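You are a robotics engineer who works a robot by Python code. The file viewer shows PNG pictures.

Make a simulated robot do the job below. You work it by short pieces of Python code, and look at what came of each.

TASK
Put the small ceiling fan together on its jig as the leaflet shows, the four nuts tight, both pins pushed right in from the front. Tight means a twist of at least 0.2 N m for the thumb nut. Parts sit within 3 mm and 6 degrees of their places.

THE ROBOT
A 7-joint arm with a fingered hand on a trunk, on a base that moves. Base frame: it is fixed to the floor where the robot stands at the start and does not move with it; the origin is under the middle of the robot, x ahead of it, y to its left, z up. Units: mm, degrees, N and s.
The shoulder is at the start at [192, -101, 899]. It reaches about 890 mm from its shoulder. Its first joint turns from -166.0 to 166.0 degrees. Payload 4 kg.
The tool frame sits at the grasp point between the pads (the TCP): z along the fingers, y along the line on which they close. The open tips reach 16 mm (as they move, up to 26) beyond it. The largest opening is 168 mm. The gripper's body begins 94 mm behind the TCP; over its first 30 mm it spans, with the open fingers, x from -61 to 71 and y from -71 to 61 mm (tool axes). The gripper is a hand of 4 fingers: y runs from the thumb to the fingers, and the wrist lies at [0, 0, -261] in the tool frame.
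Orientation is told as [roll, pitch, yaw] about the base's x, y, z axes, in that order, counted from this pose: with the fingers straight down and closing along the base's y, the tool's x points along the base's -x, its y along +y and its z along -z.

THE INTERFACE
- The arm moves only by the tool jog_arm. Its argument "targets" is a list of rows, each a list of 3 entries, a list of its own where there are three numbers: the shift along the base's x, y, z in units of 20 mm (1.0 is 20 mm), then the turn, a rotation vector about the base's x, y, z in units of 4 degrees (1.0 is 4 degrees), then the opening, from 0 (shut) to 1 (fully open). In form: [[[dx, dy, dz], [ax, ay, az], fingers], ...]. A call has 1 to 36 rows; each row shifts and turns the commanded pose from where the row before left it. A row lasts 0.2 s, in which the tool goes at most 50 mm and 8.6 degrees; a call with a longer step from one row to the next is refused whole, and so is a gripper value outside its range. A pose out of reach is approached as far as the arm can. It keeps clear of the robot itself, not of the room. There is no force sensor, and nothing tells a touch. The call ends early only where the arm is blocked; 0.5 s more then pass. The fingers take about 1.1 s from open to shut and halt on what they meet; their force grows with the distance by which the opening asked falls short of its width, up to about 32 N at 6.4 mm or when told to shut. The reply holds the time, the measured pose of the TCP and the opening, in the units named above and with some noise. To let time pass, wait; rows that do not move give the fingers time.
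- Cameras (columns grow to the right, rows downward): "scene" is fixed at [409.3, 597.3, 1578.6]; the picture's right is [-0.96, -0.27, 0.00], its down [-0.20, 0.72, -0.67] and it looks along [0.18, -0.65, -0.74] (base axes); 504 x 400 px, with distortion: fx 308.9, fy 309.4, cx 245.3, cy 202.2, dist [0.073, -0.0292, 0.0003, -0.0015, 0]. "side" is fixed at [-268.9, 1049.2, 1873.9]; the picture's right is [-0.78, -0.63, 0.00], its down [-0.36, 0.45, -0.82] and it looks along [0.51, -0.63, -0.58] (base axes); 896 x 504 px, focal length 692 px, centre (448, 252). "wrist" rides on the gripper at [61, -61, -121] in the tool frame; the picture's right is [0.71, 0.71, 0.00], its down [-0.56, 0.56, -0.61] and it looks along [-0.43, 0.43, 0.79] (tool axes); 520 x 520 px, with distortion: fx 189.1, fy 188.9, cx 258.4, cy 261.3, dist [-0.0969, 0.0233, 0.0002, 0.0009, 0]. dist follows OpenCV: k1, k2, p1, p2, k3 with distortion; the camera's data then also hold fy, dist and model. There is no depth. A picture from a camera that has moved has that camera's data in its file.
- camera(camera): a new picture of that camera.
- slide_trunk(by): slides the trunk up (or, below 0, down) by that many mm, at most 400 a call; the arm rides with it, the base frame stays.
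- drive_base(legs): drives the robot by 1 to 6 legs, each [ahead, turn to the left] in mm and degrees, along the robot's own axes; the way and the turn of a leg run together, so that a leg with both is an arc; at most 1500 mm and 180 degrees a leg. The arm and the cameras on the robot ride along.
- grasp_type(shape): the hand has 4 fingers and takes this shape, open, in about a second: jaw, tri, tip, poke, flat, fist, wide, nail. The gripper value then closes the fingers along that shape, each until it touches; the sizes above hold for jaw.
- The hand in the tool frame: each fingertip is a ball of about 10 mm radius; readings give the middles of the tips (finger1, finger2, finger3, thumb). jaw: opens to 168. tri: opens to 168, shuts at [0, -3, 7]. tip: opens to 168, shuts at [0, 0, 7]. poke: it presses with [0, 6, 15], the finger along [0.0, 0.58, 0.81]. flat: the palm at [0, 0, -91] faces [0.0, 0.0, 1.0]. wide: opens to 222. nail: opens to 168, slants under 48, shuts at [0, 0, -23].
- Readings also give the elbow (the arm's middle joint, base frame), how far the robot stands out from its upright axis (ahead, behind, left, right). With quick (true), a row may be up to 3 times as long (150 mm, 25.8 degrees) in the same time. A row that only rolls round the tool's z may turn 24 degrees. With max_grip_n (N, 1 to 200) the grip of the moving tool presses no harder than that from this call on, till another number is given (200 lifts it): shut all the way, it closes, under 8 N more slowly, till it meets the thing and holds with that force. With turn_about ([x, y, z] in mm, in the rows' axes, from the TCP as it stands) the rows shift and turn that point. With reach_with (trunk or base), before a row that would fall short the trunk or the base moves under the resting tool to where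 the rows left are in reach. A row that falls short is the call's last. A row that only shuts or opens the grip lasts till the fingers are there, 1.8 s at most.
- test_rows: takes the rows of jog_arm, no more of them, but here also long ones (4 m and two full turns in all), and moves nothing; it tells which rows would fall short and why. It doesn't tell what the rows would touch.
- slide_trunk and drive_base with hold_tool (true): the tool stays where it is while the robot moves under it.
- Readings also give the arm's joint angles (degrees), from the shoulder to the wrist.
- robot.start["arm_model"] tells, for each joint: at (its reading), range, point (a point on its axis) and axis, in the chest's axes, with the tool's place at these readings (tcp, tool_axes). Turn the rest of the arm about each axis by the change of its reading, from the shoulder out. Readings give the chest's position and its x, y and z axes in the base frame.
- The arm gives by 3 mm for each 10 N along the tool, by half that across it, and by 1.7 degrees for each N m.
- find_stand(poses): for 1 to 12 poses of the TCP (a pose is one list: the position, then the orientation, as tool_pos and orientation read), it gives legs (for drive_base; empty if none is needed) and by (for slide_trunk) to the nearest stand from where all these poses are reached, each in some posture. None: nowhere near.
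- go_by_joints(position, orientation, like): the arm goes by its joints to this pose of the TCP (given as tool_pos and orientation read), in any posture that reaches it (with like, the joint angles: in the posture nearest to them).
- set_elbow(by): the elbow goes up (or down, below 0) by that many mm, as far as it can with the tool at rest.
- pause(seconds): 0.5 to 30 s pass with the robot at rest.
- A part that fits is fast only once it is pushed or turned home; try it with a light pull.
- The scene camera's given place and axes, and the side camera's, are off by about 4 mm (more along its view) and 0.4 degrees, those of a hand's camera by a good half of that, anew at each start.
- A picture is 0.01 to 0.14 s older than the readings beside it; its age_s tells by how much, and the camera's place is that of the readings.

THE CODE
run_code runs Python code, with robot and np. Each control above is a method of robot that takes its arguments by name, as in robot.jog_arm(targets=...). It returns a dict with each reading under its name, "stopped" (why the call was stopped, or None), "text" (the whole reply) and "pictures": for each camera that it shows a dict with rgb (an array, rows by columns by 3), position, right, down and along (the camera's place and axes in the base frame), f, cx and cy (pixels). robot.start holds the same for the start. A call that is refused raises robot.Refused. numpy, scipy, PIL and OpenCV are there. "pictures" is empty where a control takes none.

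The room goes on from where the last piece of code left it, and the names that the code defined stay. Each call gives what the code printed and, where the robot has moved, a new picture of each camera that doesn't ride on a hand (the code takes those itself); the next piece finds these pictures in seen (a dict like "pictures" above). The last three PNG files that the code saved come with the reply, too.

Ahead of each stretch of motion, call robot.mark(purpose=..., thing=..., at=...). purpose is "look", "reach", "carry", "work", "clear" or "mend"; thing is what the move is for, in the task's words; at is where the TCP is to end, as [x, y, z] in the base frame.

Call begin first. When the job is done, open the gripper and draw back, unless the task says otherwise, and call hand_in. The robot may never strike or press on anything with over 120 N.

Request:
begin()

```text
The code runs in /workdir/runs/start0.
time_s: 0.0
tool_pos: [380.4, 69.6, 1016.8]
orientation: [0.0, 0.0, -0.1]
grip_width: 167.9
shape: jaw
fingertips: [[93.3, 0.3, 6.5], [0.9, 93.4, 7.2], [-92.9, 0.4, 7.1], [0.2, -92.6, 7.8]]
joint angles: [37.3, -72.6, -13.9, 104.0, -23.9, 89.9, -30.9]
elbow: [169.9, -117.2, 1243.8]
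trunk travel left (down, up): [-463.0, 127.0]
robot x, y, heading: [1.0, 1.9, -0.2]
stands out: [485.0, 255.0, 267.0, 267.0]
chest position: [0.4, 0.1, 979.3]
chest axes: [[1.0, 0.0, 0.0], [0.0, 1.0, 0.0], [0.0, 0.0, 1.0]]
at 0 s; pictures: scene, side
```

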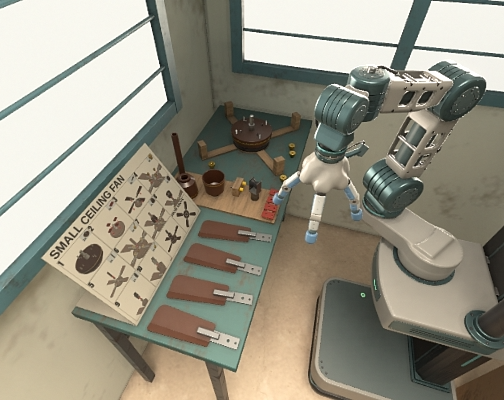

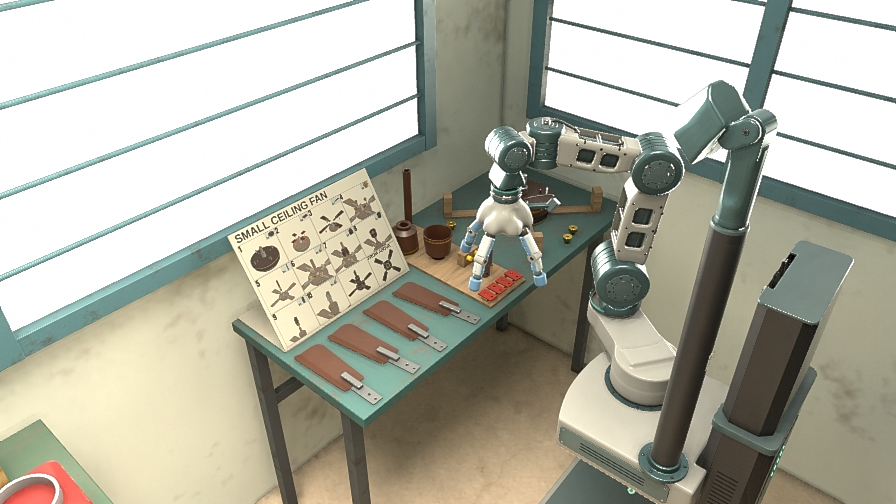

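```python
from PIL import Image
import cv2, json
print(robot.start.keys())
print(robot.start['text'])
print(robot.start['arm_model'])
def save(img,name,scale=1,crop=None):
    a=img
    if crop is not None:
        x0,y0,x1,y1=crop; a=a[y0:y1,x0:x1]
    if scale!=1: a=cv2.resize(a,None,fx=scale,fy=scale,interpolation=cv2.INTER_CUBIC)
    Image.fromarray(a).save(name)
P=robot.start['pictures']
for k in P: print(k,{a:b for a,b in P[k].items() if a!='rgb'})
w=robot.camera(camera='wrist')
print(w['text'])
W=w['pictures']['wrist']
print({a:b for a,b in W.items() if a!='rgb'})
save(W['rgb'],'w.png',2)
save(P['side']['rgb'],'side.png',4,(220,150,440,360))
save(P['scene']['rgb'],'scene.png',4,(30,80,320,380))
```

```text
dict_keys(['stopped', 'text', 'time_s', 'tool_pos', 'orientation', 'grip_width', 'shape', 'fingertips', 'joint angles', 'elbow', 'trunk travel left (down, up)', 'robot x, y, heading', 'stands out', 'chest position', 'chest axes', 'pictures', 'arm_model'])
time_s: 0.0
tool_pos: [380.4, 69.6, 1016.8]
orientation: [0.0, 0.0, -0.1]
grip_width: 167.9
shape: jaw
fingertips: [[93.3, 0.3, 6.5], [0.9, 93.4, 7.2], [-92.9, 0.4, 7.1], [0.2, -92.6, 7.8]]
joint angles: [37.3, -72.6, -13.9, 104.0, -23.9, 89.9, -30.9]
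elbow: [169.9, -117.2, 1243.8]
trunk travel left (down, up): [-463.0, 127.0]
robot x, y, heading: [1.0, 1.9, -0.2]
stands out: [485.0, 255.0, 267.0, 267.0]
chest position: [0.4, 0.1, 979.3]
chest axes: [[1.0, 0.0, 0.0], [0.0, 1.0, 0.0], [0.0, 0.0, 1.0]]
{'at': [37.35, -72.55, -13.9, 104.01, -23.9, 89.89, -30.89], 'range': [[-164.0, 164.0], [-135.0, 135.0], [-84.0, 118.0], [2.0, 147.0], [-84.0, 84.0], [-115.0, 115.0], [-172.0, 172.0]], 'point': [[60.0, 0.0, -159.7], [192.0, -100.7, -79.7], [192.0, -100.7, 0.1], [169.0, -116.9, 263.3], [341.9, 5.0, 298.8], [380.3, 69.3, 298.7], [380.3, 69.3, 228.7]], 'axis': [[0.0, 0.0, -1.0], [0.0, 0.0, -1.0], [-0.5765, 0.8171, 0.0], [-0.5765, 0.8171, 0.0], [-0.0016, -0.0011, -1.0], [-0.8581, 0.5134, 0.0008], [-0.0006, 0.0006, -1.0]], 'slides': [False, False, False, False, False, False, False], 'tcp': [380.2, 69.5, 37.9], 'tool_axes': [[-1.0, 0.0, 0.0006], [0.0, 1.0, 0.0006], [-0.0006, 0.0006, -1.0]]}
scene {'position': array([ 409.3,  597.3, 1578.6]), 'right': array([-0.9639, -0.2662,  0.    ]), 'down': array([-0.1976,  0.7153, -0.6703]), 'along': array([ 0.1785, -0.6461, -0.7421]), 'f': 308.9, 'cx': 245.3, 'cy': 202.2, 'fy': 309.4, 'dist': array([ 0.073 , -0.0292,  0.0003, -0.0015,  0.    ]), 'model': 'radial', 'age_s': 0.075}
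wrist {'position': array([ 318.8,    7.7, 1137.2]), 'right': array([-0.7074,  0.7068,  0.0011]), 'down': array([0.5588, 0.5583, 0.6132]), 'along': array([ 0.4329,  0.4344, -0.7899]), 'f': 189.1, 'cx': 258.4, 'cy': 261.3, 'fy': 188.9, 'dist': array([-0.0969,  0.0233,  0.0002,  0.0009,  0.    ]), 'model': 'radial', 'age_s': 0.048}
side {'position': array([-268.9, 1049.2, 1873.9]), 'right': array([-0.7767, -0.6298,  0.    ]), 'down': array([-0.3629,  0.4476, -0.8173]), 'along': array([ 0.5148, -0.6348, -0.5762]), 'f': 692.4, 'cx': 448.0, 'cy': 252.0, 'age_s': 0.106}
taken
{'position': array([ 318.8,    7.7, 1137.2]), 'right': array([-0.7074,  0.7068,  0.0011]), 'down': array([0.5588, 0.5583, 0.6132]), 'along': array([ 0.4329,  0.4344, -0.7899]), 'f': 189.1, 'cx': 258.4, 'cy': 261.3, 'fy': 188.9, 'dist': array([-0.0969,  0.0233,  0.0002,  0.0009,  0.    ]), 'model': 'radial', 'age_s': 0.048}
at 0 s; pictures: w.png, side.png, scene.png
```

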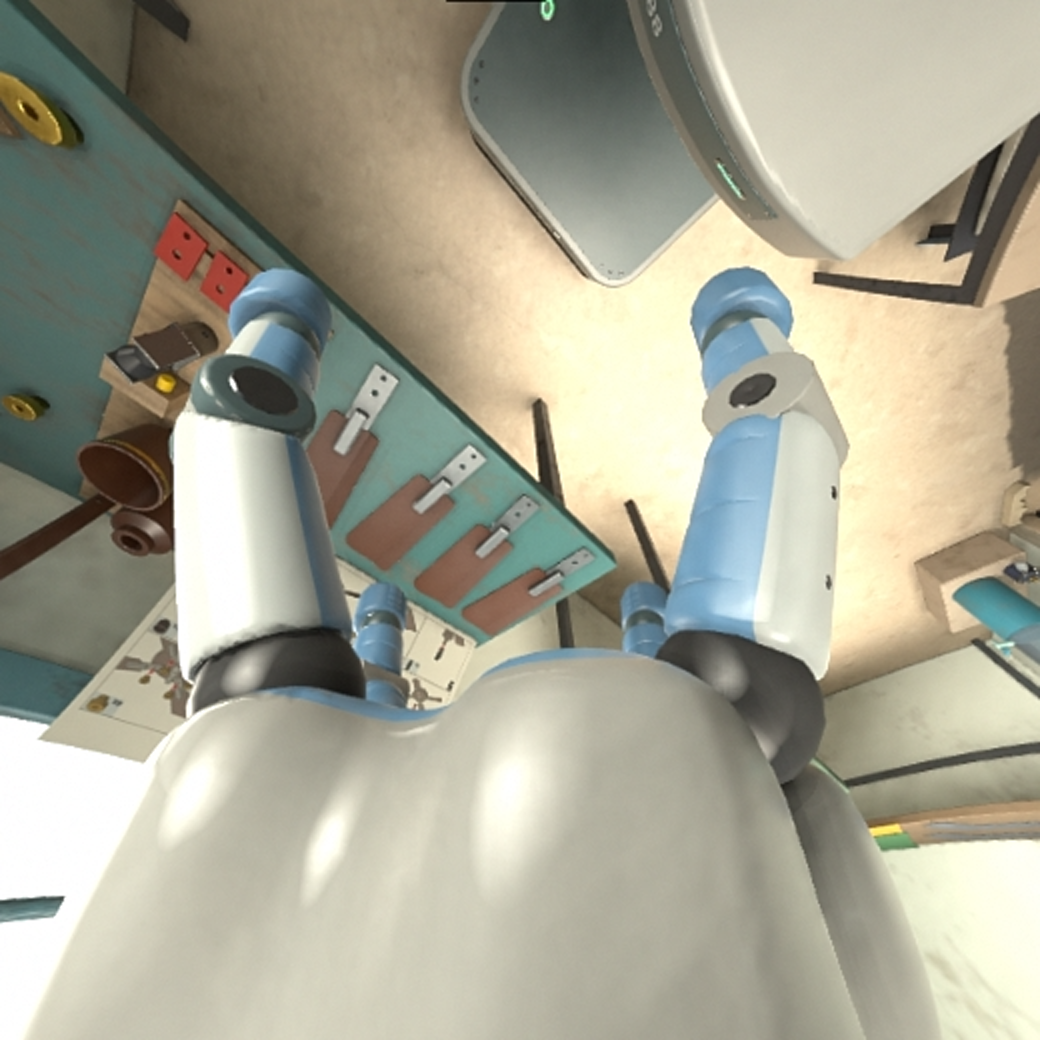

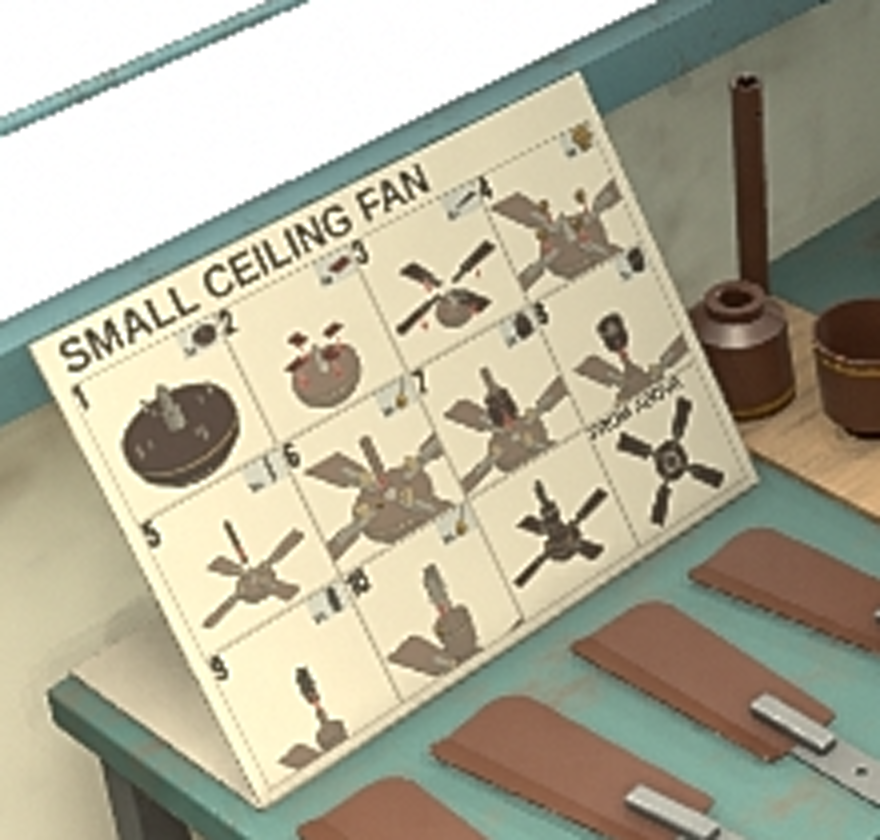

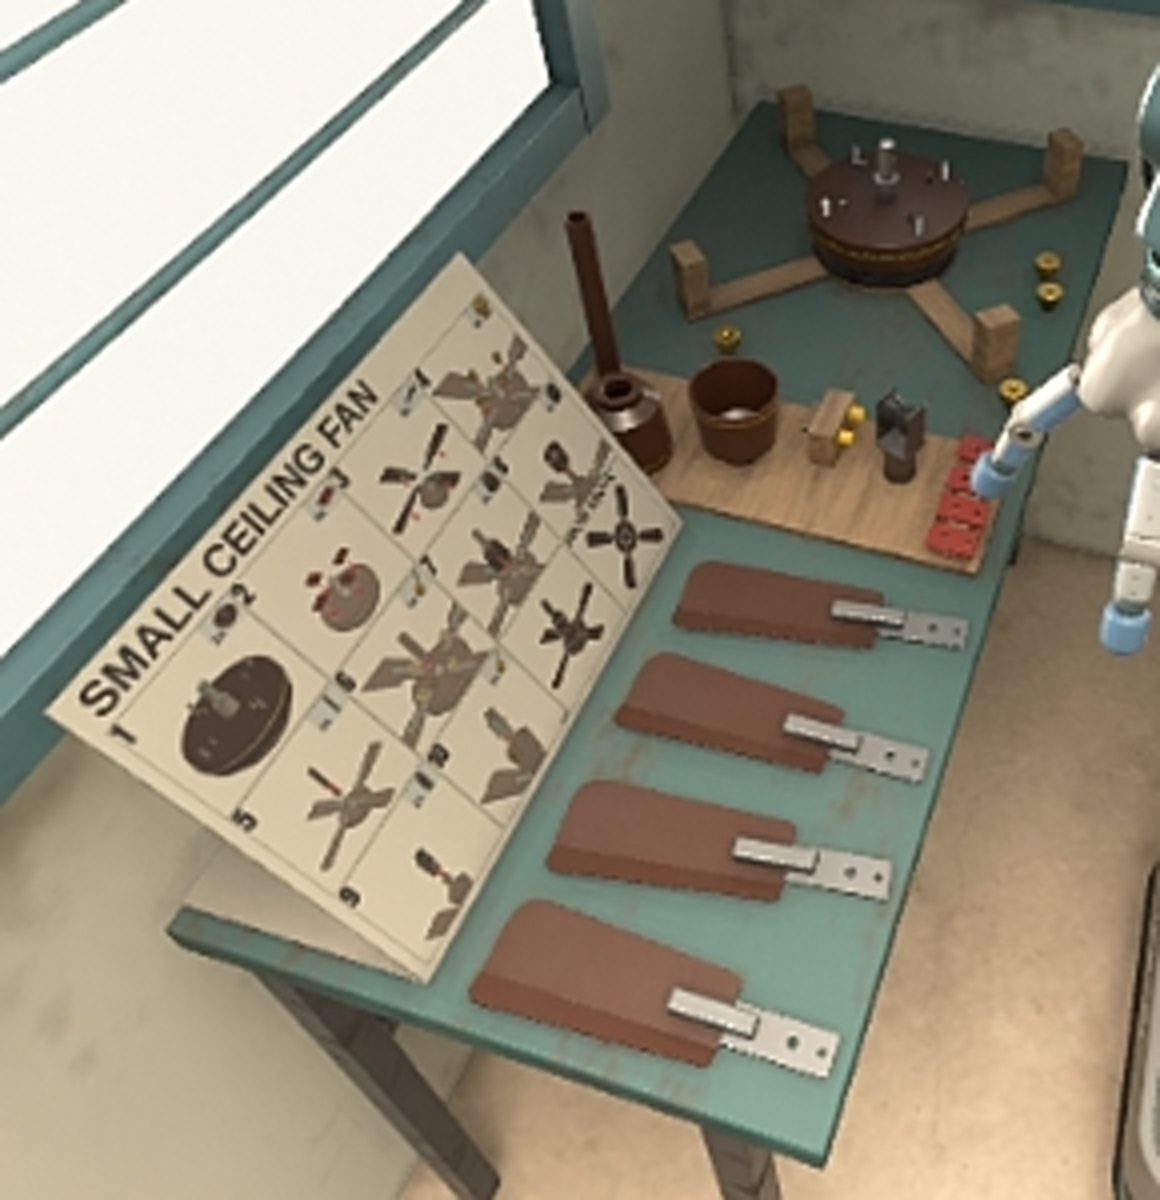

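```python
import time
from scipy.spatial.transform import Rotation as Rot
def Kd(c):
    K=np.array([[c['f'],0,c['cx']],[0,c.get('fy',c['f']),c['cy']],[0,0,1.]])
    d=np.array(c.get('dist',np.zeros(5)),float)
    return K,d
def Rc(c):
    R=np.array([c['right'],c['down'],c['along']],float)
    u,s,vt=np.linalg.svd(R); return u@vt
def proj(c,p):
    p=np.atleast_2d(np.array(p,float)); K,d=Kd(c)
    q=(p-c['position'])@Rc(c).T
    x=q[:,0]/q[:,2]; y=q[:,1]/q[:,2]; r2=x*x+y*y
    k=1+d[0]*r2+d[1]*r2**2+d[4]*r2**3
    xd=x*k+2*d[2]*x*y+d[3]*(r2+2*x*x); yd=y*k+d[2]*(r2+2*y*y)+2*d[3]*x*y
    o=np.stack([K[0,0]*xd+K[0,2],K[1,1]*yd+K[1,2]],1)
    return o
def ray(c,uv):
    K,d=Kd(c); uv=np.atleast_2d(np.array(uv,float))
    n=cv2.undistortPointsIter(uv.reshape(-1,1,2),K,d,None,None,(cv2.TERM_CRITERIA_COUNT+cv2.TERM_CRITERIA_EPS,100,1e-9)).reshape(-1,2)
    v=np.c_[n,np.ones(len(n))]@Rc(c)
    return v/np.linalg.norm(v,axis=1,keepdims=True)
def onz(c,uv,z):
    v=ray(c,uv); t=(z-c['position'][2])/v[:,2]
    o=c['position']+v*t[:,None]
    return o[0] if len(o)==1 else o
def tri(*obs):
    A=np.zeros((3,3)); b=np.zeros(3); L=[]
    for c,uv in obs:
        v=ray(c,uv)[0]; M=np.eye(3)-np.outer(v,v); A+=M; b+=M@c['position']; L.append((c,M))
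    p=np.linalg.solve(A,b)
    return p,[round(float(np.linalg.norm(M@(p-c['position']))),1) for c,M in L]
def avg(cam,n=8):
    L=[robot.camera(camera=cam)['pictures'][cam] for i in range(n)]
    c=dict(L[-1]); c['rgb']=np.clip(np.mean([l['rgb'].astype(float) for l in L],0)+.5,0,255).astype(np.uint8)
    if cam=='wrist':
        for k in ['position','right','down','along']: c[k]=np.mean([l[k] for l in L],0)
    return c
np.set_printoptions(precision=1,suppress=True,linewidth=160)
t=time.time()
SC0=avg('scene',12); SD0=avg('side',12); W0=avg('wrist',6)
print(time.time()-t)
def plane_view(c,o,ex,ey,w,h,s):
    # image of plane: origin o top-left, ex right, ey down (unit), size w,h mm, s px/mm
    u,v=np.meshgrid((np.arange(int(w*s))+.5)/s,(np.arange(int(h*s))+.5)/s)
    p=np.array(o,float)+u.reshape(-1,1)*np.array(ex,float)+v.reshape(-1,1)*np.array(ey,float)
    uv=proj(c,p).astype(np.float32)
    z=(p-c['position'])@Rc(c)[2]
    q=(p-c['position'])@Rc(c).T
    bad=(z<=0)|((q[:,0]**2+q[:,1]**2)/np.maximum(z,1e-6)**2>6)
    uv[bad]=-10
    return cv2.remap(c['rgb'],uv[:,0].reshape(u.shape),uv[:,1].reshape(u.shape),cv2.INTER_CUBIC)
def c4(x,y,crop,s): return (crop[0]+(x+.5)/s-.5,crop[1]+(y+.5)/s-.5)
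a=(220,150); b=(30,80)
for n,p,q in [('TL',(30,343),(48,710)),('TR',(580,72),(460,253)),('BR',(760,483),(685,521)),('BL',(260,806),(428,982)),('table',(48,690),(170,925)),('rod top',(745,80),(579,216)),('canopy',(733,297),(617,387))]:
    print(n,tri((SD0,c4(*p,a,4)),(SC0,c4(*q,b,4))))
save(SD0['rgb'],'side.png',4,(370,150,640,340))
save(SC0['rgb'],'scene.png',8,(160,90,315,235))
```

```text
10.467697143554688
TL (array([ 898.4,  373.6, 1030. ]), [2.4, 2.4])
TR (array([ 875.1,  -22.5, 1036.4]), [4.1, 4.1])
BR (array([740.3, -31.4, 773. ]), [1.7, 1.7])
BL (array([759.5, 376.1, 769.9]), [1.0, 1.0])
table (array([948.5, 382.9, 758.9]), [2.8, 2.8])
rod top (array([ 851.9, -151. ,  984.4]), [3.8, 3.8])
canopy (array([813.3, -89.6, 860.1]), [2.6, 2.6])
at 0 s; pictures: side.png, scene.png
```

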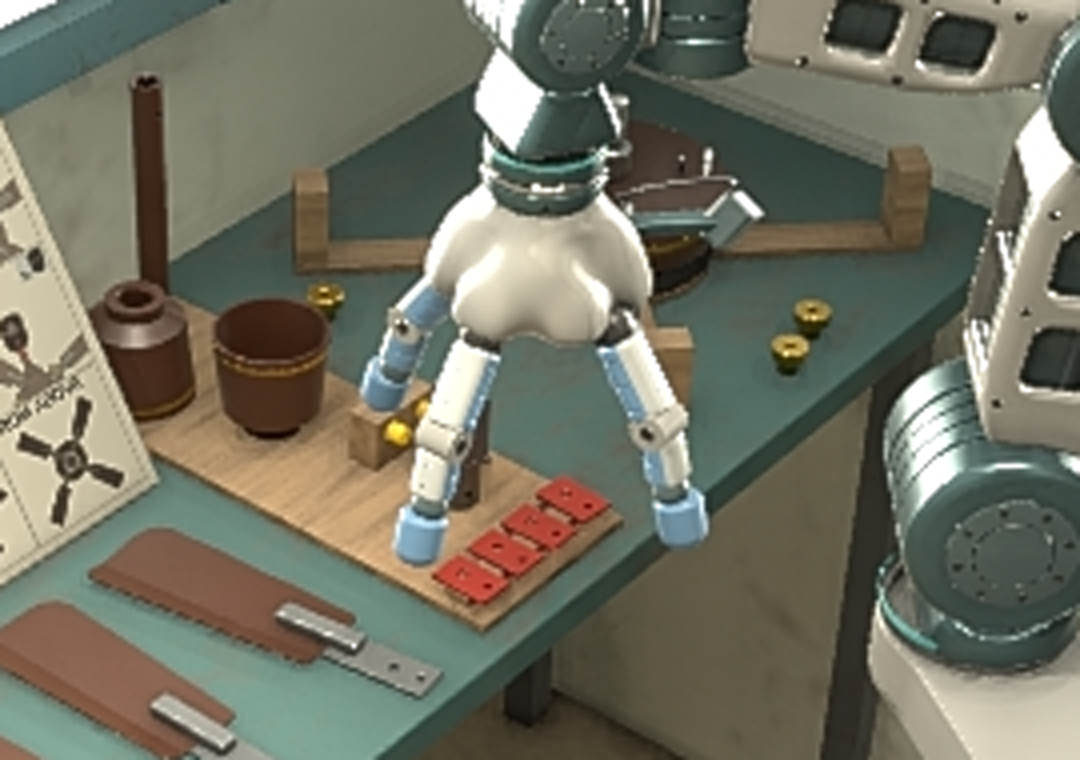

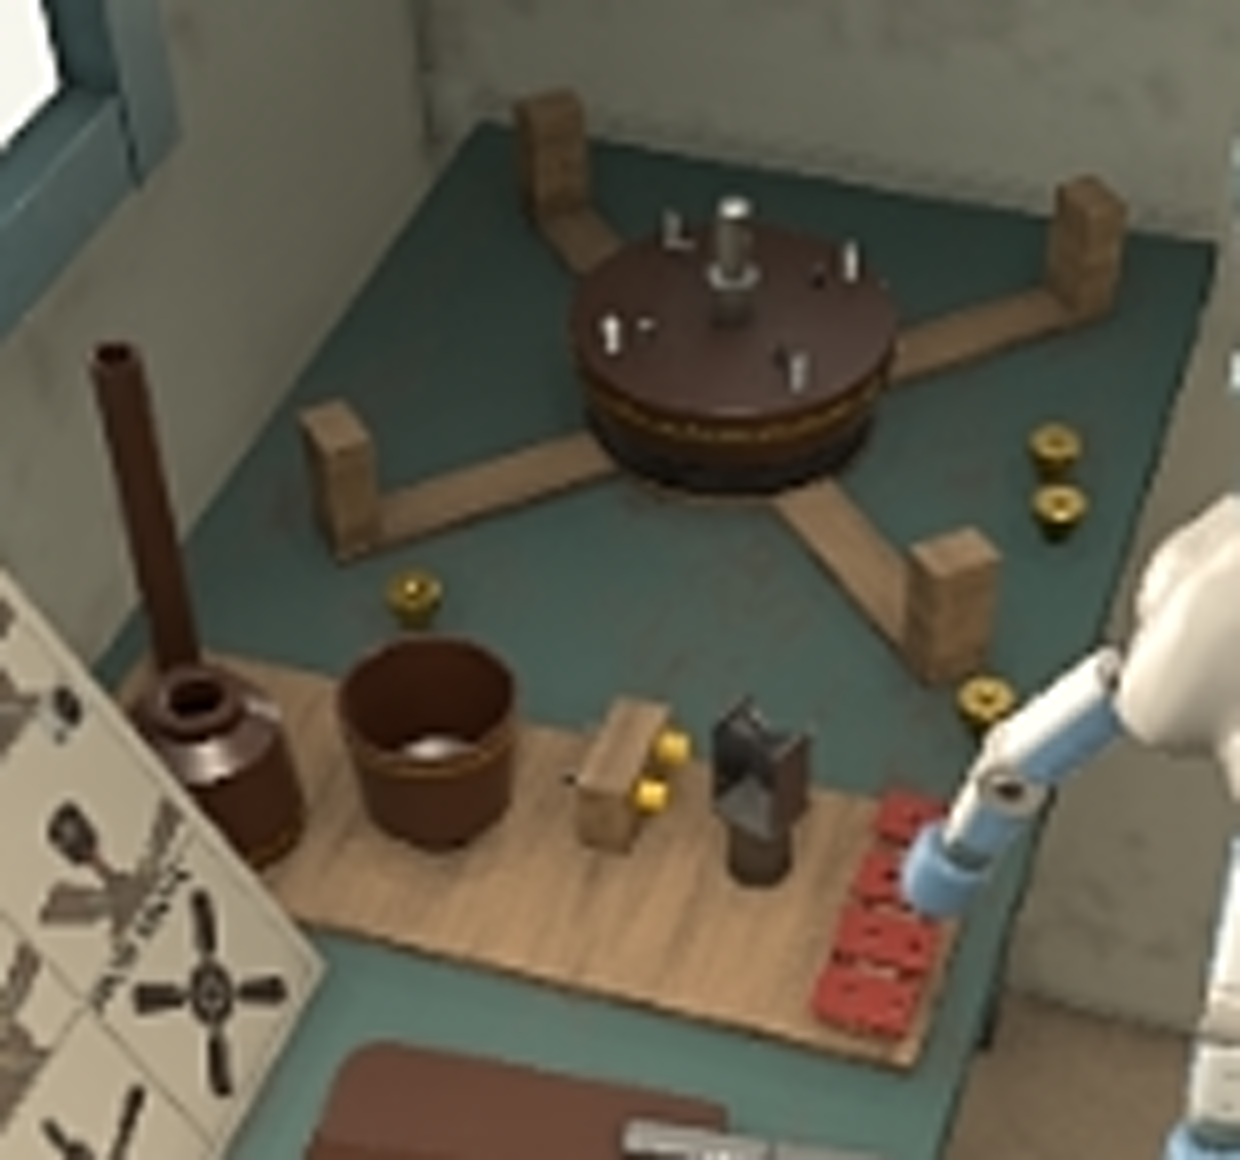

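```python
def rect(c,quad,crop,s,W=1400,H=1040):
    src=np.array([c4(*p,crop,s) for p in quad],np.float32)
    M=cv2.getPerspectiveTransform(src,np.array([[0,0],[W,0],[W,H],[0,H]],np.float32))
    return cv2.warpPerspective(c['rgb'],M,(W,H),flags=cv2.INTER_LANCZOS4)
save(rect(SD0,[(30,343),(580,72),(760,483),(260,806)],a,4),'l1.png')
save(rect(SC0,[(48,710),(460,253),(685,521),(428,982)],b,4),'l2.png')
def topview(c,z,x0,x1,y0,y1,s,grid=50):
    # picture: up = +x, left = +y
    im=plane_view(c,(x1,y1,z),(0,-1,0),(-1,0,0),y1-y0,x1-x0,s).copy()
    if grid:
        for x in np.arange(np.ceil(x0/grid)*grid,x1,grid):
            v=int((x1-x)*s); cv2.line(im,(0,v),(12,v),(255,255,0),1); cv2.putText(im,'%d'%x,(14,v+4),0,.4,(255,255,0),1)
            for y in np.arange(np.ceil(y0/grid)*grid,y1,grid): cv2.drawMarker(im,(int((y1-y)*s),v),(255,255,0),cv2.MARKER_CROSS,5,1)
        for y in np.arange(np.ceil(y0/grid)*grid,y1,grid):
            u=int((y1-y)*s); cv2.putText(im,'%d'%y,(u-12,12),0,.4,(255,255,0),1)
    return im
save(np.vstack([topview(SC0,762,400,1000,-750,450,1.2),topview(SD0,762,400,1000,-750,450,1.2)]),'top.png')
```

```text
at 0 s; pictures: l1.png, l2.png, top.png
```

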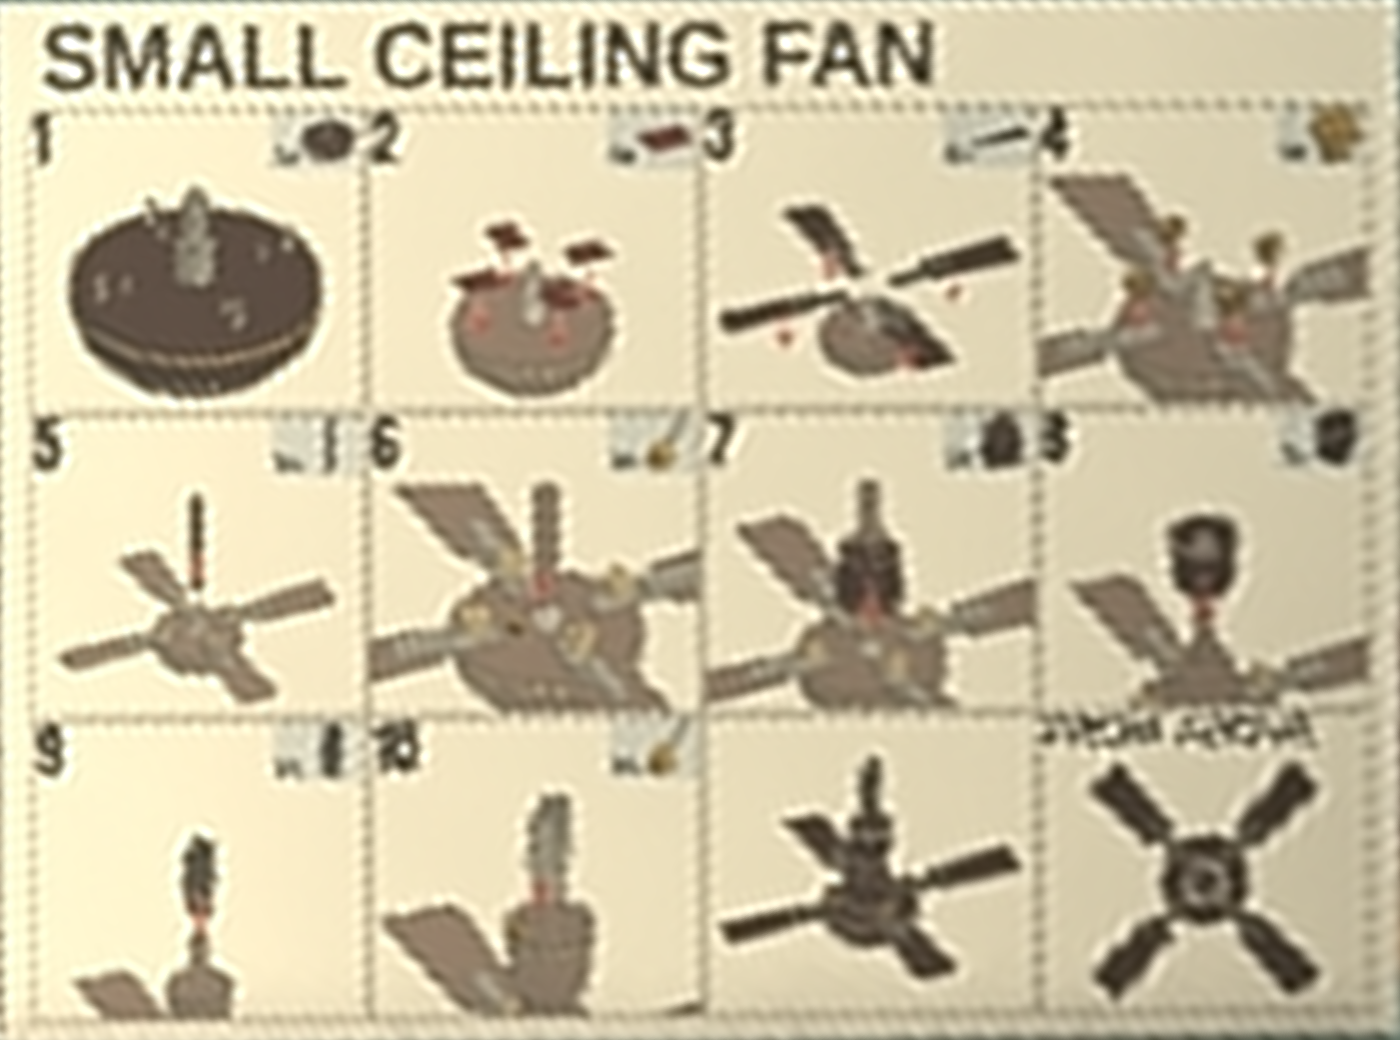

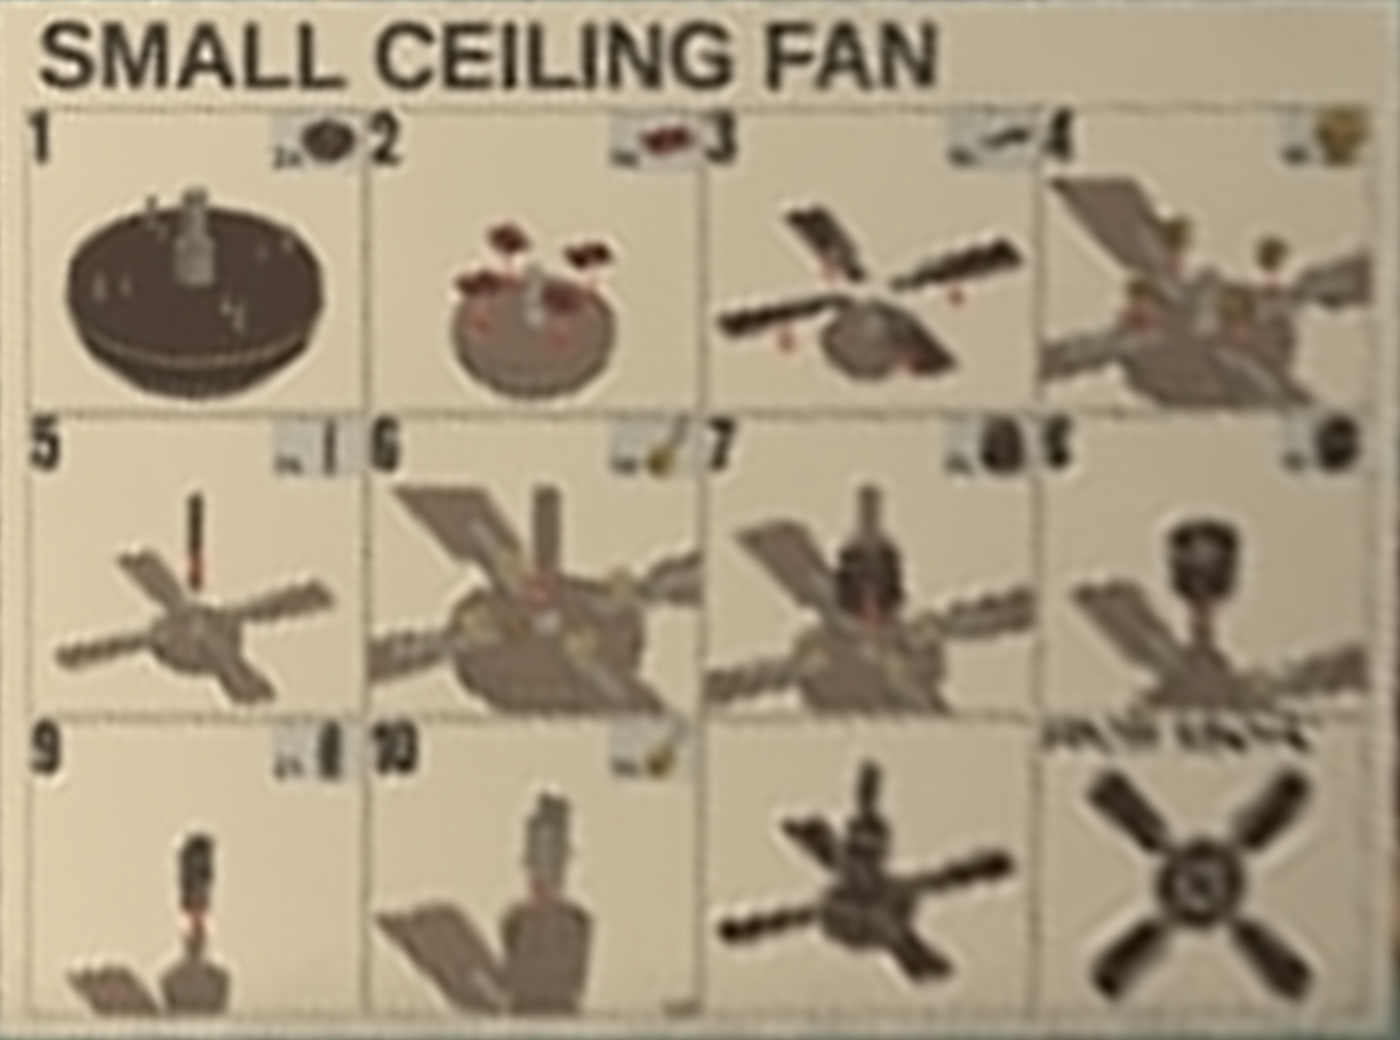

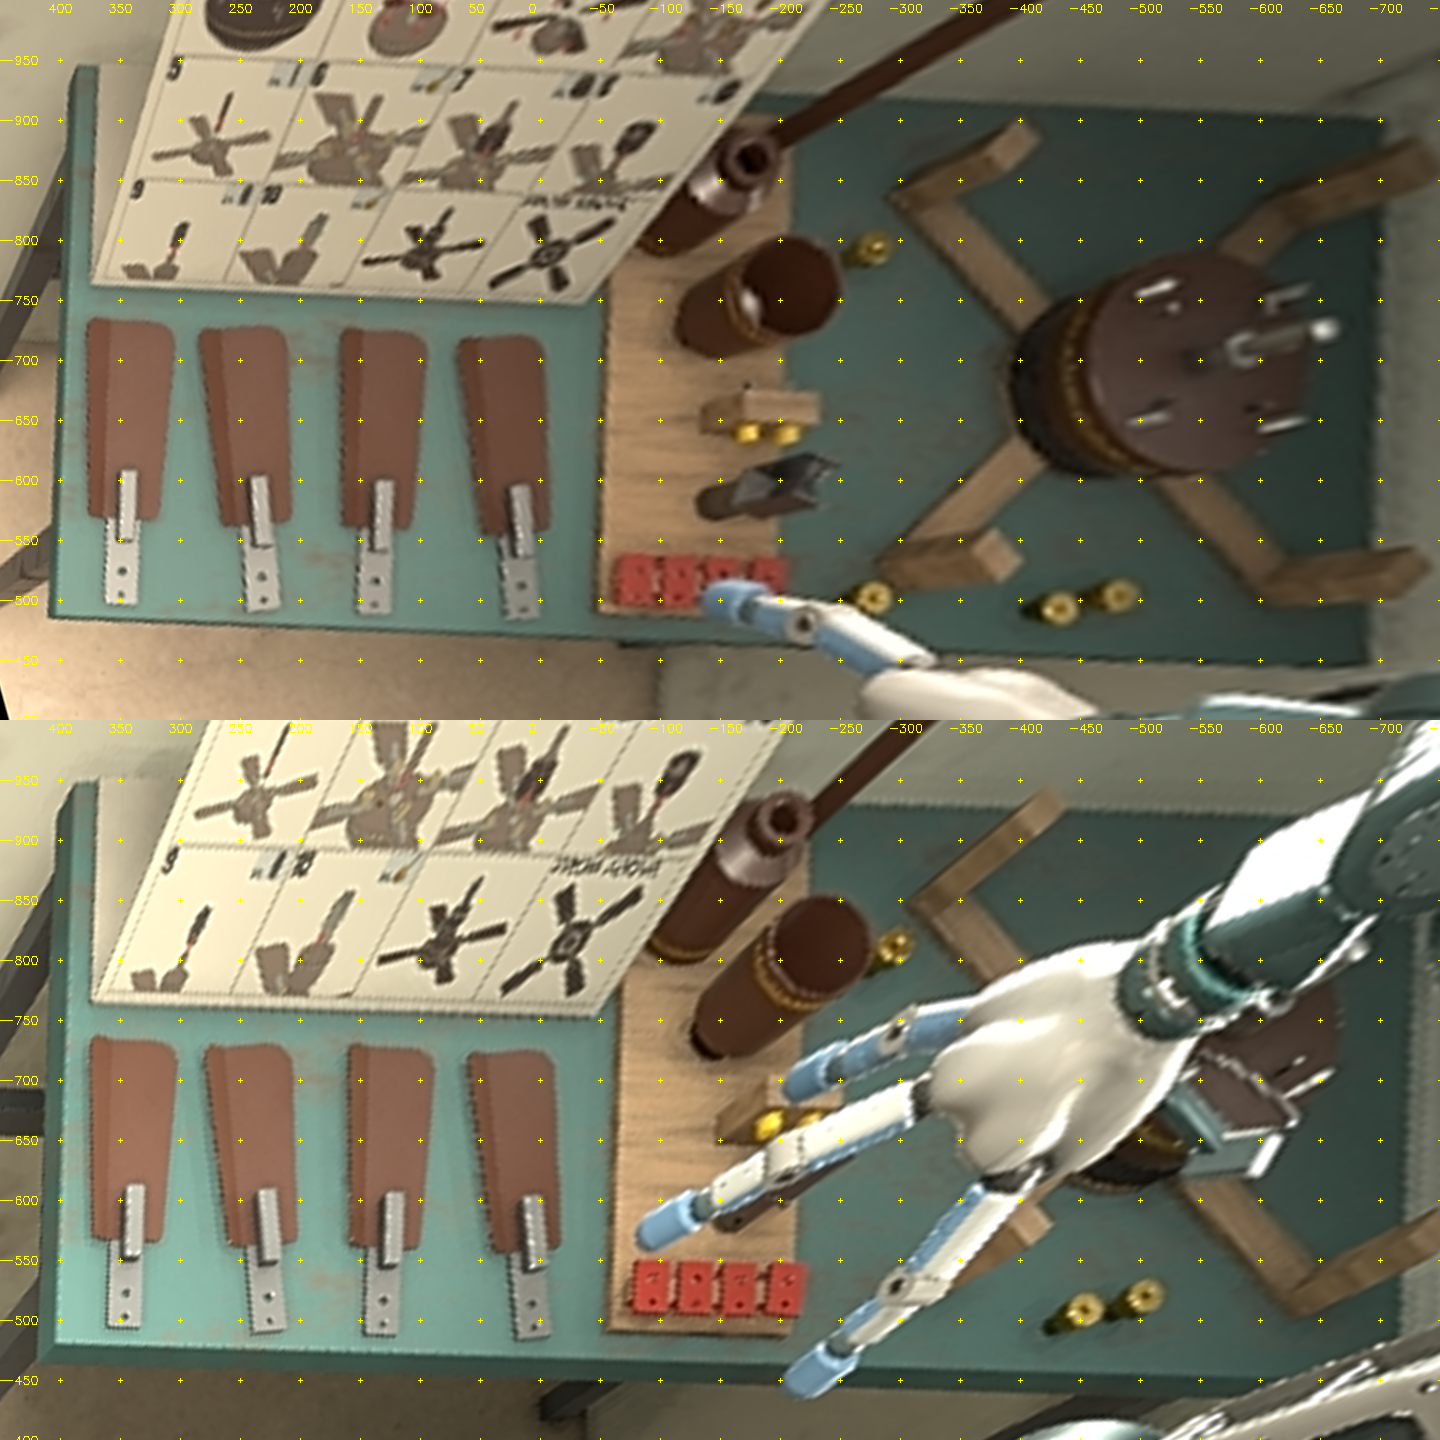

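```python
r1=robot.camera(camera='wrist'); r2=robot.camera(camera='wrist')
print(r1.keys())
print(np.abs(r1['pictures']['wrist']['rgb'].astype(int)-r2['pictures']['wrist']['rgb']).mean(), r1['pictures']['wrist']['position']-r2['pictures']['wrist']['position'])
A=(370,150); B=(160,90)
for n,p,q in [('post -x-y top',(905,155),(1087,195)),('post +x+y top',(311,180),(335,420)),('nut a',(812,310),(1055,441)),('nut b',(789,346),(1060,503)),('nut c',(325,294),(414,589)),('stud -x-y top',(708,150),(851,245)),('board corner',(483,625),(912,1058)),('pin head',(398,433),(652,794)),('cup rim',(272,326),(428,697)),('rod',(146,80),(115,354)),('spindle',(620,100),(733,208))]:
    print(n,tri((SD0,c4(*p,A,4)),(SC0,c4(*q,B,8))))
save(SD0['rgb'],'side.png',3,(520,230,800,504))
save(SC0['rgb'],'scene.png',4,(290,150,504,400))
print(robot.find_stand(poses=[[580,340,790,0,0,0],[785,-550,870,0,0,-45],[850,-150,960,0,0,-90],[495,-420,790,0,0,-90],[685,-450,1150,0,0,-90]])['text'])
print([m for m in dir(robot) if not m.startswith('_')])
```

```text
dict_keys(['stopped', 'text', 'taken', 'pictures'])
4.449917406311637 [0. 0. 0.]
post -x-y top (array([ 515.9, -610.9,  839. ]), [7.2, 7.2])
post +x+y top (array([ 833.8, -304.6,  843.9]), [3.7, 3.7])
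nut a (array([ 501.3, -463.6,  784.5]), [5.6, 5.6])
nut b (array([ 490. , -413.1,  784.9]), [5.4, 5.4])
nut c (array([ 778.6, -251.9,  793.8]), [4.0, 4.0])
stud -x-y top (array([ 624.9, -511.1,  850.2]), [5.5, 5.5])
board corner (array([489.2, -50.8, 768.6]), [2.2, 2.2])
pin head (array([ 627.3, -141.2,  801.7]), [3.6, 3.6])
cup rim (array([ 719.3, -120.5,  857.6]), [5.1, 5.1])
rod (array([ 856.3, -156.1,  980.2]), [4.5, 4.5])
spindle (array([ 677.9, -468.8,  890.4]), [6.7, 6.7])
legs: [[0.0, -14.0], [309.2, 0.0], [0.0, 14.0]]
by: 100.0
['Refused', 'start']
at 0 s; pictures: scene, side, side.png, scene.png
```

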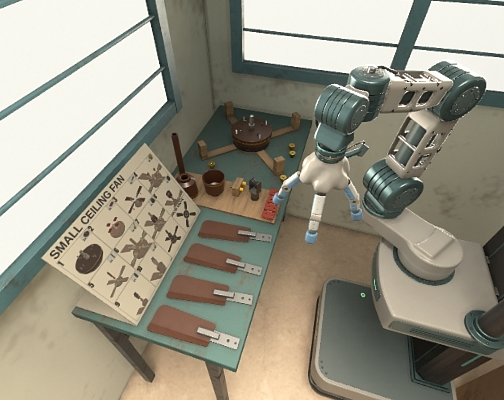

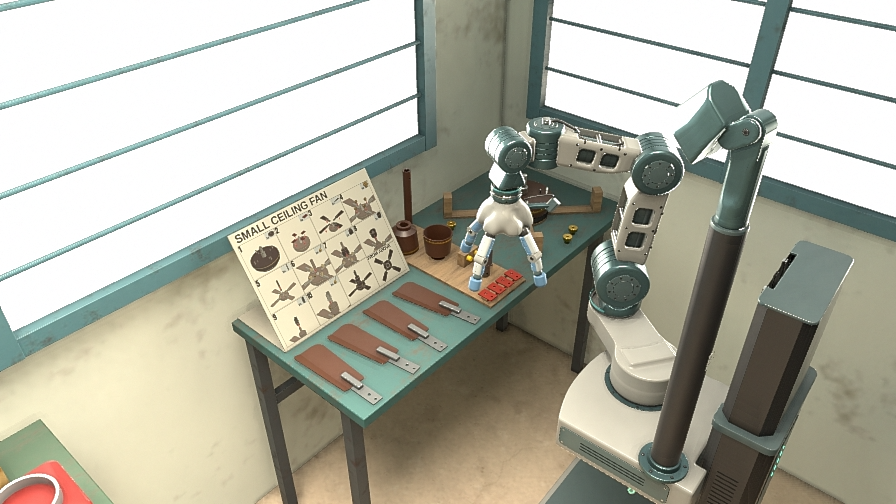

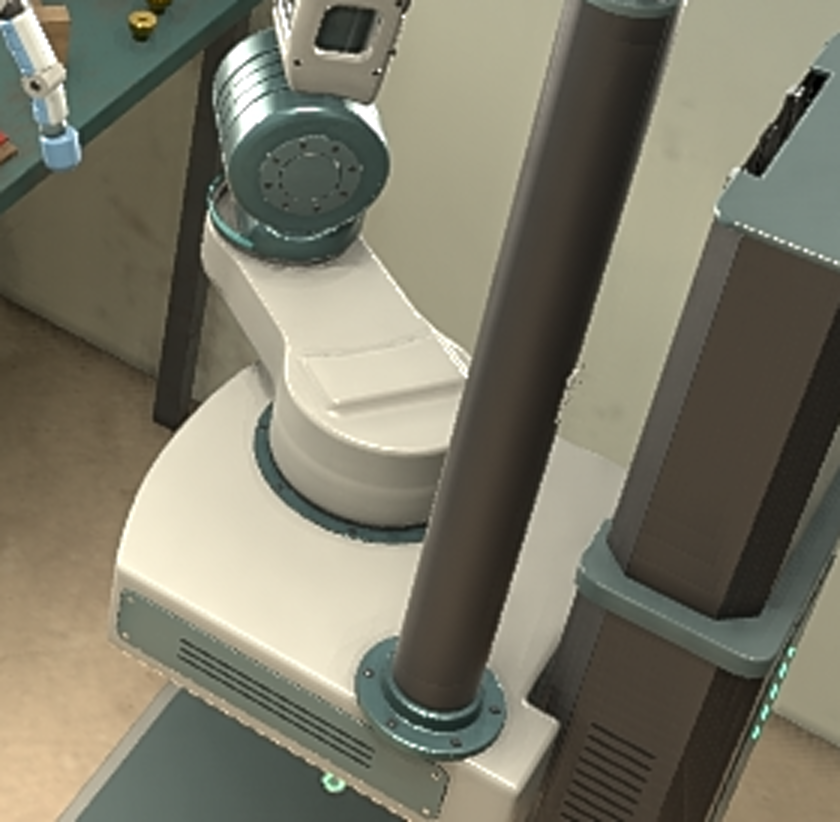

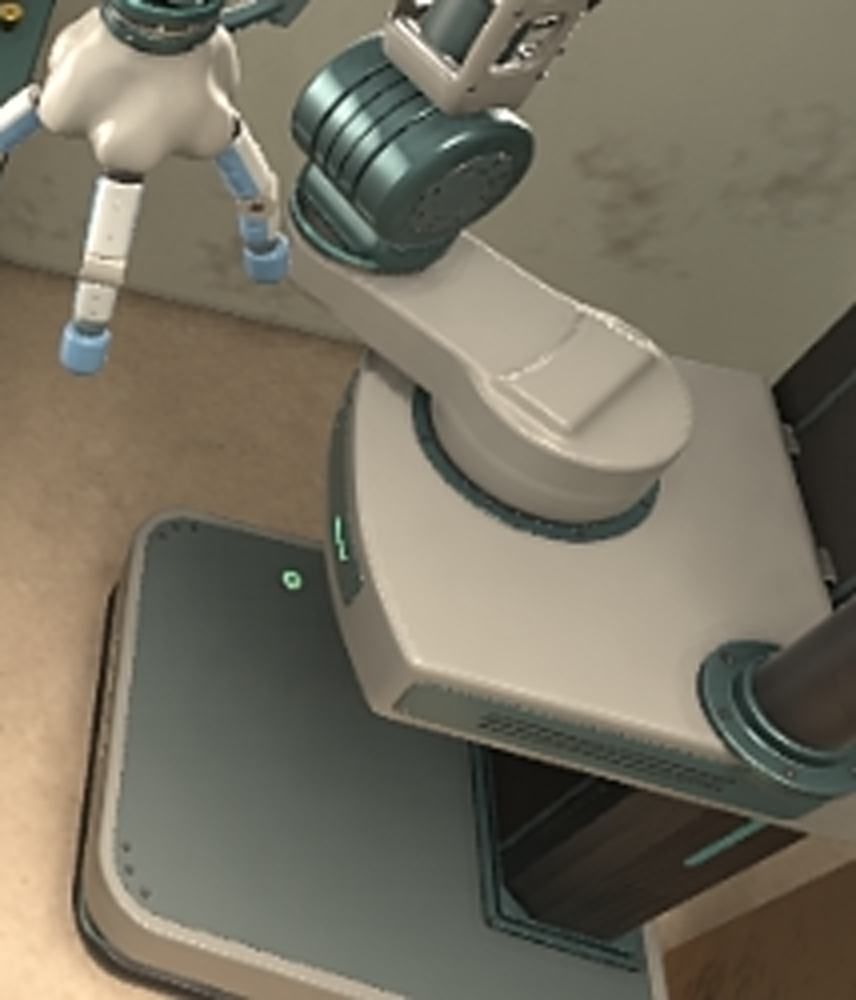

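```python
for n,p in [('leg',(816,278)),('leg2',(920,241)),('table leg front left',(538,402)),('box',(950,630)),('base corner',(612,285))]:
    print(n,onz(W0,(p[0]/2,p[1]/2),0))
print('chest corner',tri((SD0,c4(115,570,(520,230),3)),(SC0,c4(412,667,(290,150),4))))
print('chest corner low',tri((SD0,c4(110,640,(520,230),3)),(SC0,c4(375,712,(290,150),4))))
AM=robot.start['arm_model']
q0=np.array(AM['at']); AP=np.array(AM['point']); AX=np.array(AM['axis']); AX/=np.linalg.norm(AX,axis=1,keepdims=True)
RNG=np.array(AM['range'])
R0=np.diag([-1.,1,-1])
def fk(q):
    R=np.eye(3); t=np.zeros(3); pts=[]
    for i in range(7):
        pts.append(R@AP[i]+t)
        Ri=Rot.from_rotvec(AX[i]*np.radians(q[i]-q0[i])).as_matrix()
        t=R@(AP[i]-Ri@AP[i])+t; R=R@Ri
    return R@np.array(AM['tcp'])+t, R@np.array(AM['tool_axes']).T, np.array(pts)
def RT(o): return Rot.from_euler('xyz',o,degrees=True).as_matrix()@R0
def OT(R): return Rot.from_matrix(R@R0.T).as_euler('xyz',degrees=True)
from scipy.optimize import least_squares
def ik(p,R,base,qi=None,n=6):
    bx,by,bh,cz=base; Rb=Rot.from_euler('z',bh,degrees=True).as_matrix()
    pl=Rb.T@(np.array(p,float)-[bx,by,cz]); Rl=Rb.T@R
    best=None; rs=np.random.RandomState(0)
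    for k in range(n):
        qs=np.array(qi if (qi is not None and k==0) else rs.uniform(RNG[:,0]*.6+RNG[:,1]*.4*0,RNG[:,1]*.6),float)
        qs=np.clip(qs,RNG[:,0]+3,RNG[:,1]-3)
        def f(q):
            a,b,_=fk(q); return np.r_[a-pl,Rot.from_matrix(b@Rl.T).as_rotvec()*300,(q-qs)*0.003]
        s=least_squares(f,qs,bounds=(RNG[:,0]+2,RNG[:,1]-2),max_nfev=60)
        e=np.linalg.norm(s.fun[:6])
        if best is None or e<best[0]: best=(e,s.x)
        if e<.5: break
    return best
poses={'blade4':([580,340,785],[0,0,0]),'farblade':([765,-540,880],[0,0,-45]),'rod':([852,-153,1020],[0,0,-90]),'nut':([490,-413,785],[0,0,-90]),'pad':([515,-75,765],[0,0,-90]),
'shackle':([680,-460,1190],[0,0,-90]),'canopy':([812,-90,830],[0,-50,0]),'canopy2':([680,-460,1140],[0,-50,0]),'pin':([640,-460,880],[0,-50,0]),'pinup':([640,-460,1070],[0,-50,0])}
for base in [(195,-210,-2,1060),(170,-180,-2,1060)]:
    print(base)
    for k,(p,o) in poses.items():
        e,q=ik(p,RT(o),base,q0); print('  ',k,round(e,1),q)
```

```text
leg [-212.9  611.6    0. ]
leg2 [-440.2  715.8    0. ]
table leg front left [563.6 346.6   0. ]
box [-226.6 2874.5    0. ]
base corner [204.5 249.1   0. ]
chest corner (array([143.8, 201. , 822. ]), [2.5, 2.5])
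chest corner low (array([142.4, 199.8, 750.8]), [4.2, 4.2])
(195, -210, -2, 1060)
   blade4 0.0 [-25.5 -46.9  61.6  57.5   0.   61.  -19.6]
   farblade 0.0 [ 59.  -37.9  39.7  77.3   0.   63.  -68.1]
   rod 0.0 [ 18.4 -35.2  31.7  62.2   0.   86.1  14.8]
   nut 0.0 [ 86.8 -80.3  15.4 145.    0.   19.6  -8.6]
   pad 0.0 [  48.4 -110.2   28.7  127.4    0.    24.    59.8]
   shackle 0.0 [ 49.1 -30.8  12.2  55.5  -0.  112.3 -20.3]
   canopy 0.0 [ 19.5 -73.7  35.1 133.4  39.9 -19.4 -34.8]
   canopy2 0.0 [ 80.9 -51.6 -21.3 120.7 -27.9  31.8 -95.7]
   pin 0.0 [ 103.6  -77.7   17.8  142.1  -23.2  -24.6 -118.8]
   pinup 0.0 [  87.2  -55.4  -23.6  136.9  -27.    19.8 -103.6]
(170, -180, -2, 1060)
   blade4 0.0 [-19.5 -50.4  59.8  60.8   0.   59.4 -22.1]
   farblade 0.0 [ 55.2 -31.1  47.   64.6   0.   68.4 -71.1]
   rod 0.0 [ 17.3 -29.6  36.9  53.9   0.2  89.3  10.1]
   nut 0.0 [ 77.5 -63.1  16.  143.8   0.   20.2 -16.4]
   pad 0.0 [  49.1 -103.7   27.6  129.6    0.    22.8   52.6]
   shackle 4.3 [ 29.7  -0.   16.9  49.5  -0.  113.  -31.7]
   canopy 0.0 [ 37.7 -85.2  38.8 121.1  34.8 -16.5 -45.6]
   canopy2 0.0 [ 81.7 -49.3 -12.7 113.5 -30.3  30.9 -97. ]
   pin 0.0 [ 100.1  -69.9   21.3  136.1  -25.8  -20.6 -121.7]
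   pinup 0.0 [  87.7  -52.8  -14.6  129.8  -29.1   18.7 -105.7]
at 0 s; pictures: none, as the robot has not moved
```

```python
import pickle
LOG={}
S={'r':robot.start}
def st(r,full=False):
    S['r']=r
    print('t',r['time_s'],'pos',r['tool_pos'],'ori',r['orientation'],'w',r['grip_width'],'q',r['joint angles'],'stopped',r['stopped'])
    if full: print('tips',r['fingertips'],'base',r['robot x, y, heading'],'chest',r['chest position'])
    return r
def snap(name,n=6,cam='wrist'):
    c=avg(cam,n); c['read']={k:v for k,v in S['r'].items() if k not in('pictures','text')}
    LOG[name]=c; pickle.dump(c,open('snap_%s.pkl'%name,'wb')); return c
LOG['w0']=W0; W0['read']={k:v for k,v in robot.start.items() if k not in('pictures','text')}
robot.mark(purpose='reach',thing='red pad',at=[515,-185,800])
st(robot.drive_base(legs=[[0,-49],[252,0]]),True)
c=snap('d1'); save(c['rgb'],'a.png',2)
st(robot.drive_base(legs=[[0,47]]),True)
c=snap('d2'); save(c['rgb'],'b.png',2)
```

```text
t 4.3 pos [471.7, -434.0, 1016.6] ori [0.1, -0.1, -48.9] w 167.9 q [37.3, -72.6, -13.9, 104.0, -23.9, 90.0, -30.9] stopped None
tips [[93.3, 0.3, 6.5], [0.9, 93.4, 7.2], [-92.9, 0.4, 7.1], [0.2, -92.6, 7.8]] base [172.1, -192.7, -49.0] chest [170.3, -194.1, 978.5]
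t 6.8 pos [552.8, -142.6, 1017.7] ori [0.0, 0.1, -2.6] w 167.9 q [37.4, -72.6, -13.9, 103.9, -23.9, 90.0, -30.8] stopped None
tips [[93.3, 0.3, 6.5], [0.9, 93.4, 7.2], [-92.9, 0.4, 7.1], [0.2, -92.6, 7.8]] base [168.5, -192.3, -2.6] chest [169.9, -193.8, 978.5]
at 7 s; pictures: scene, side, a.png, b.png
```

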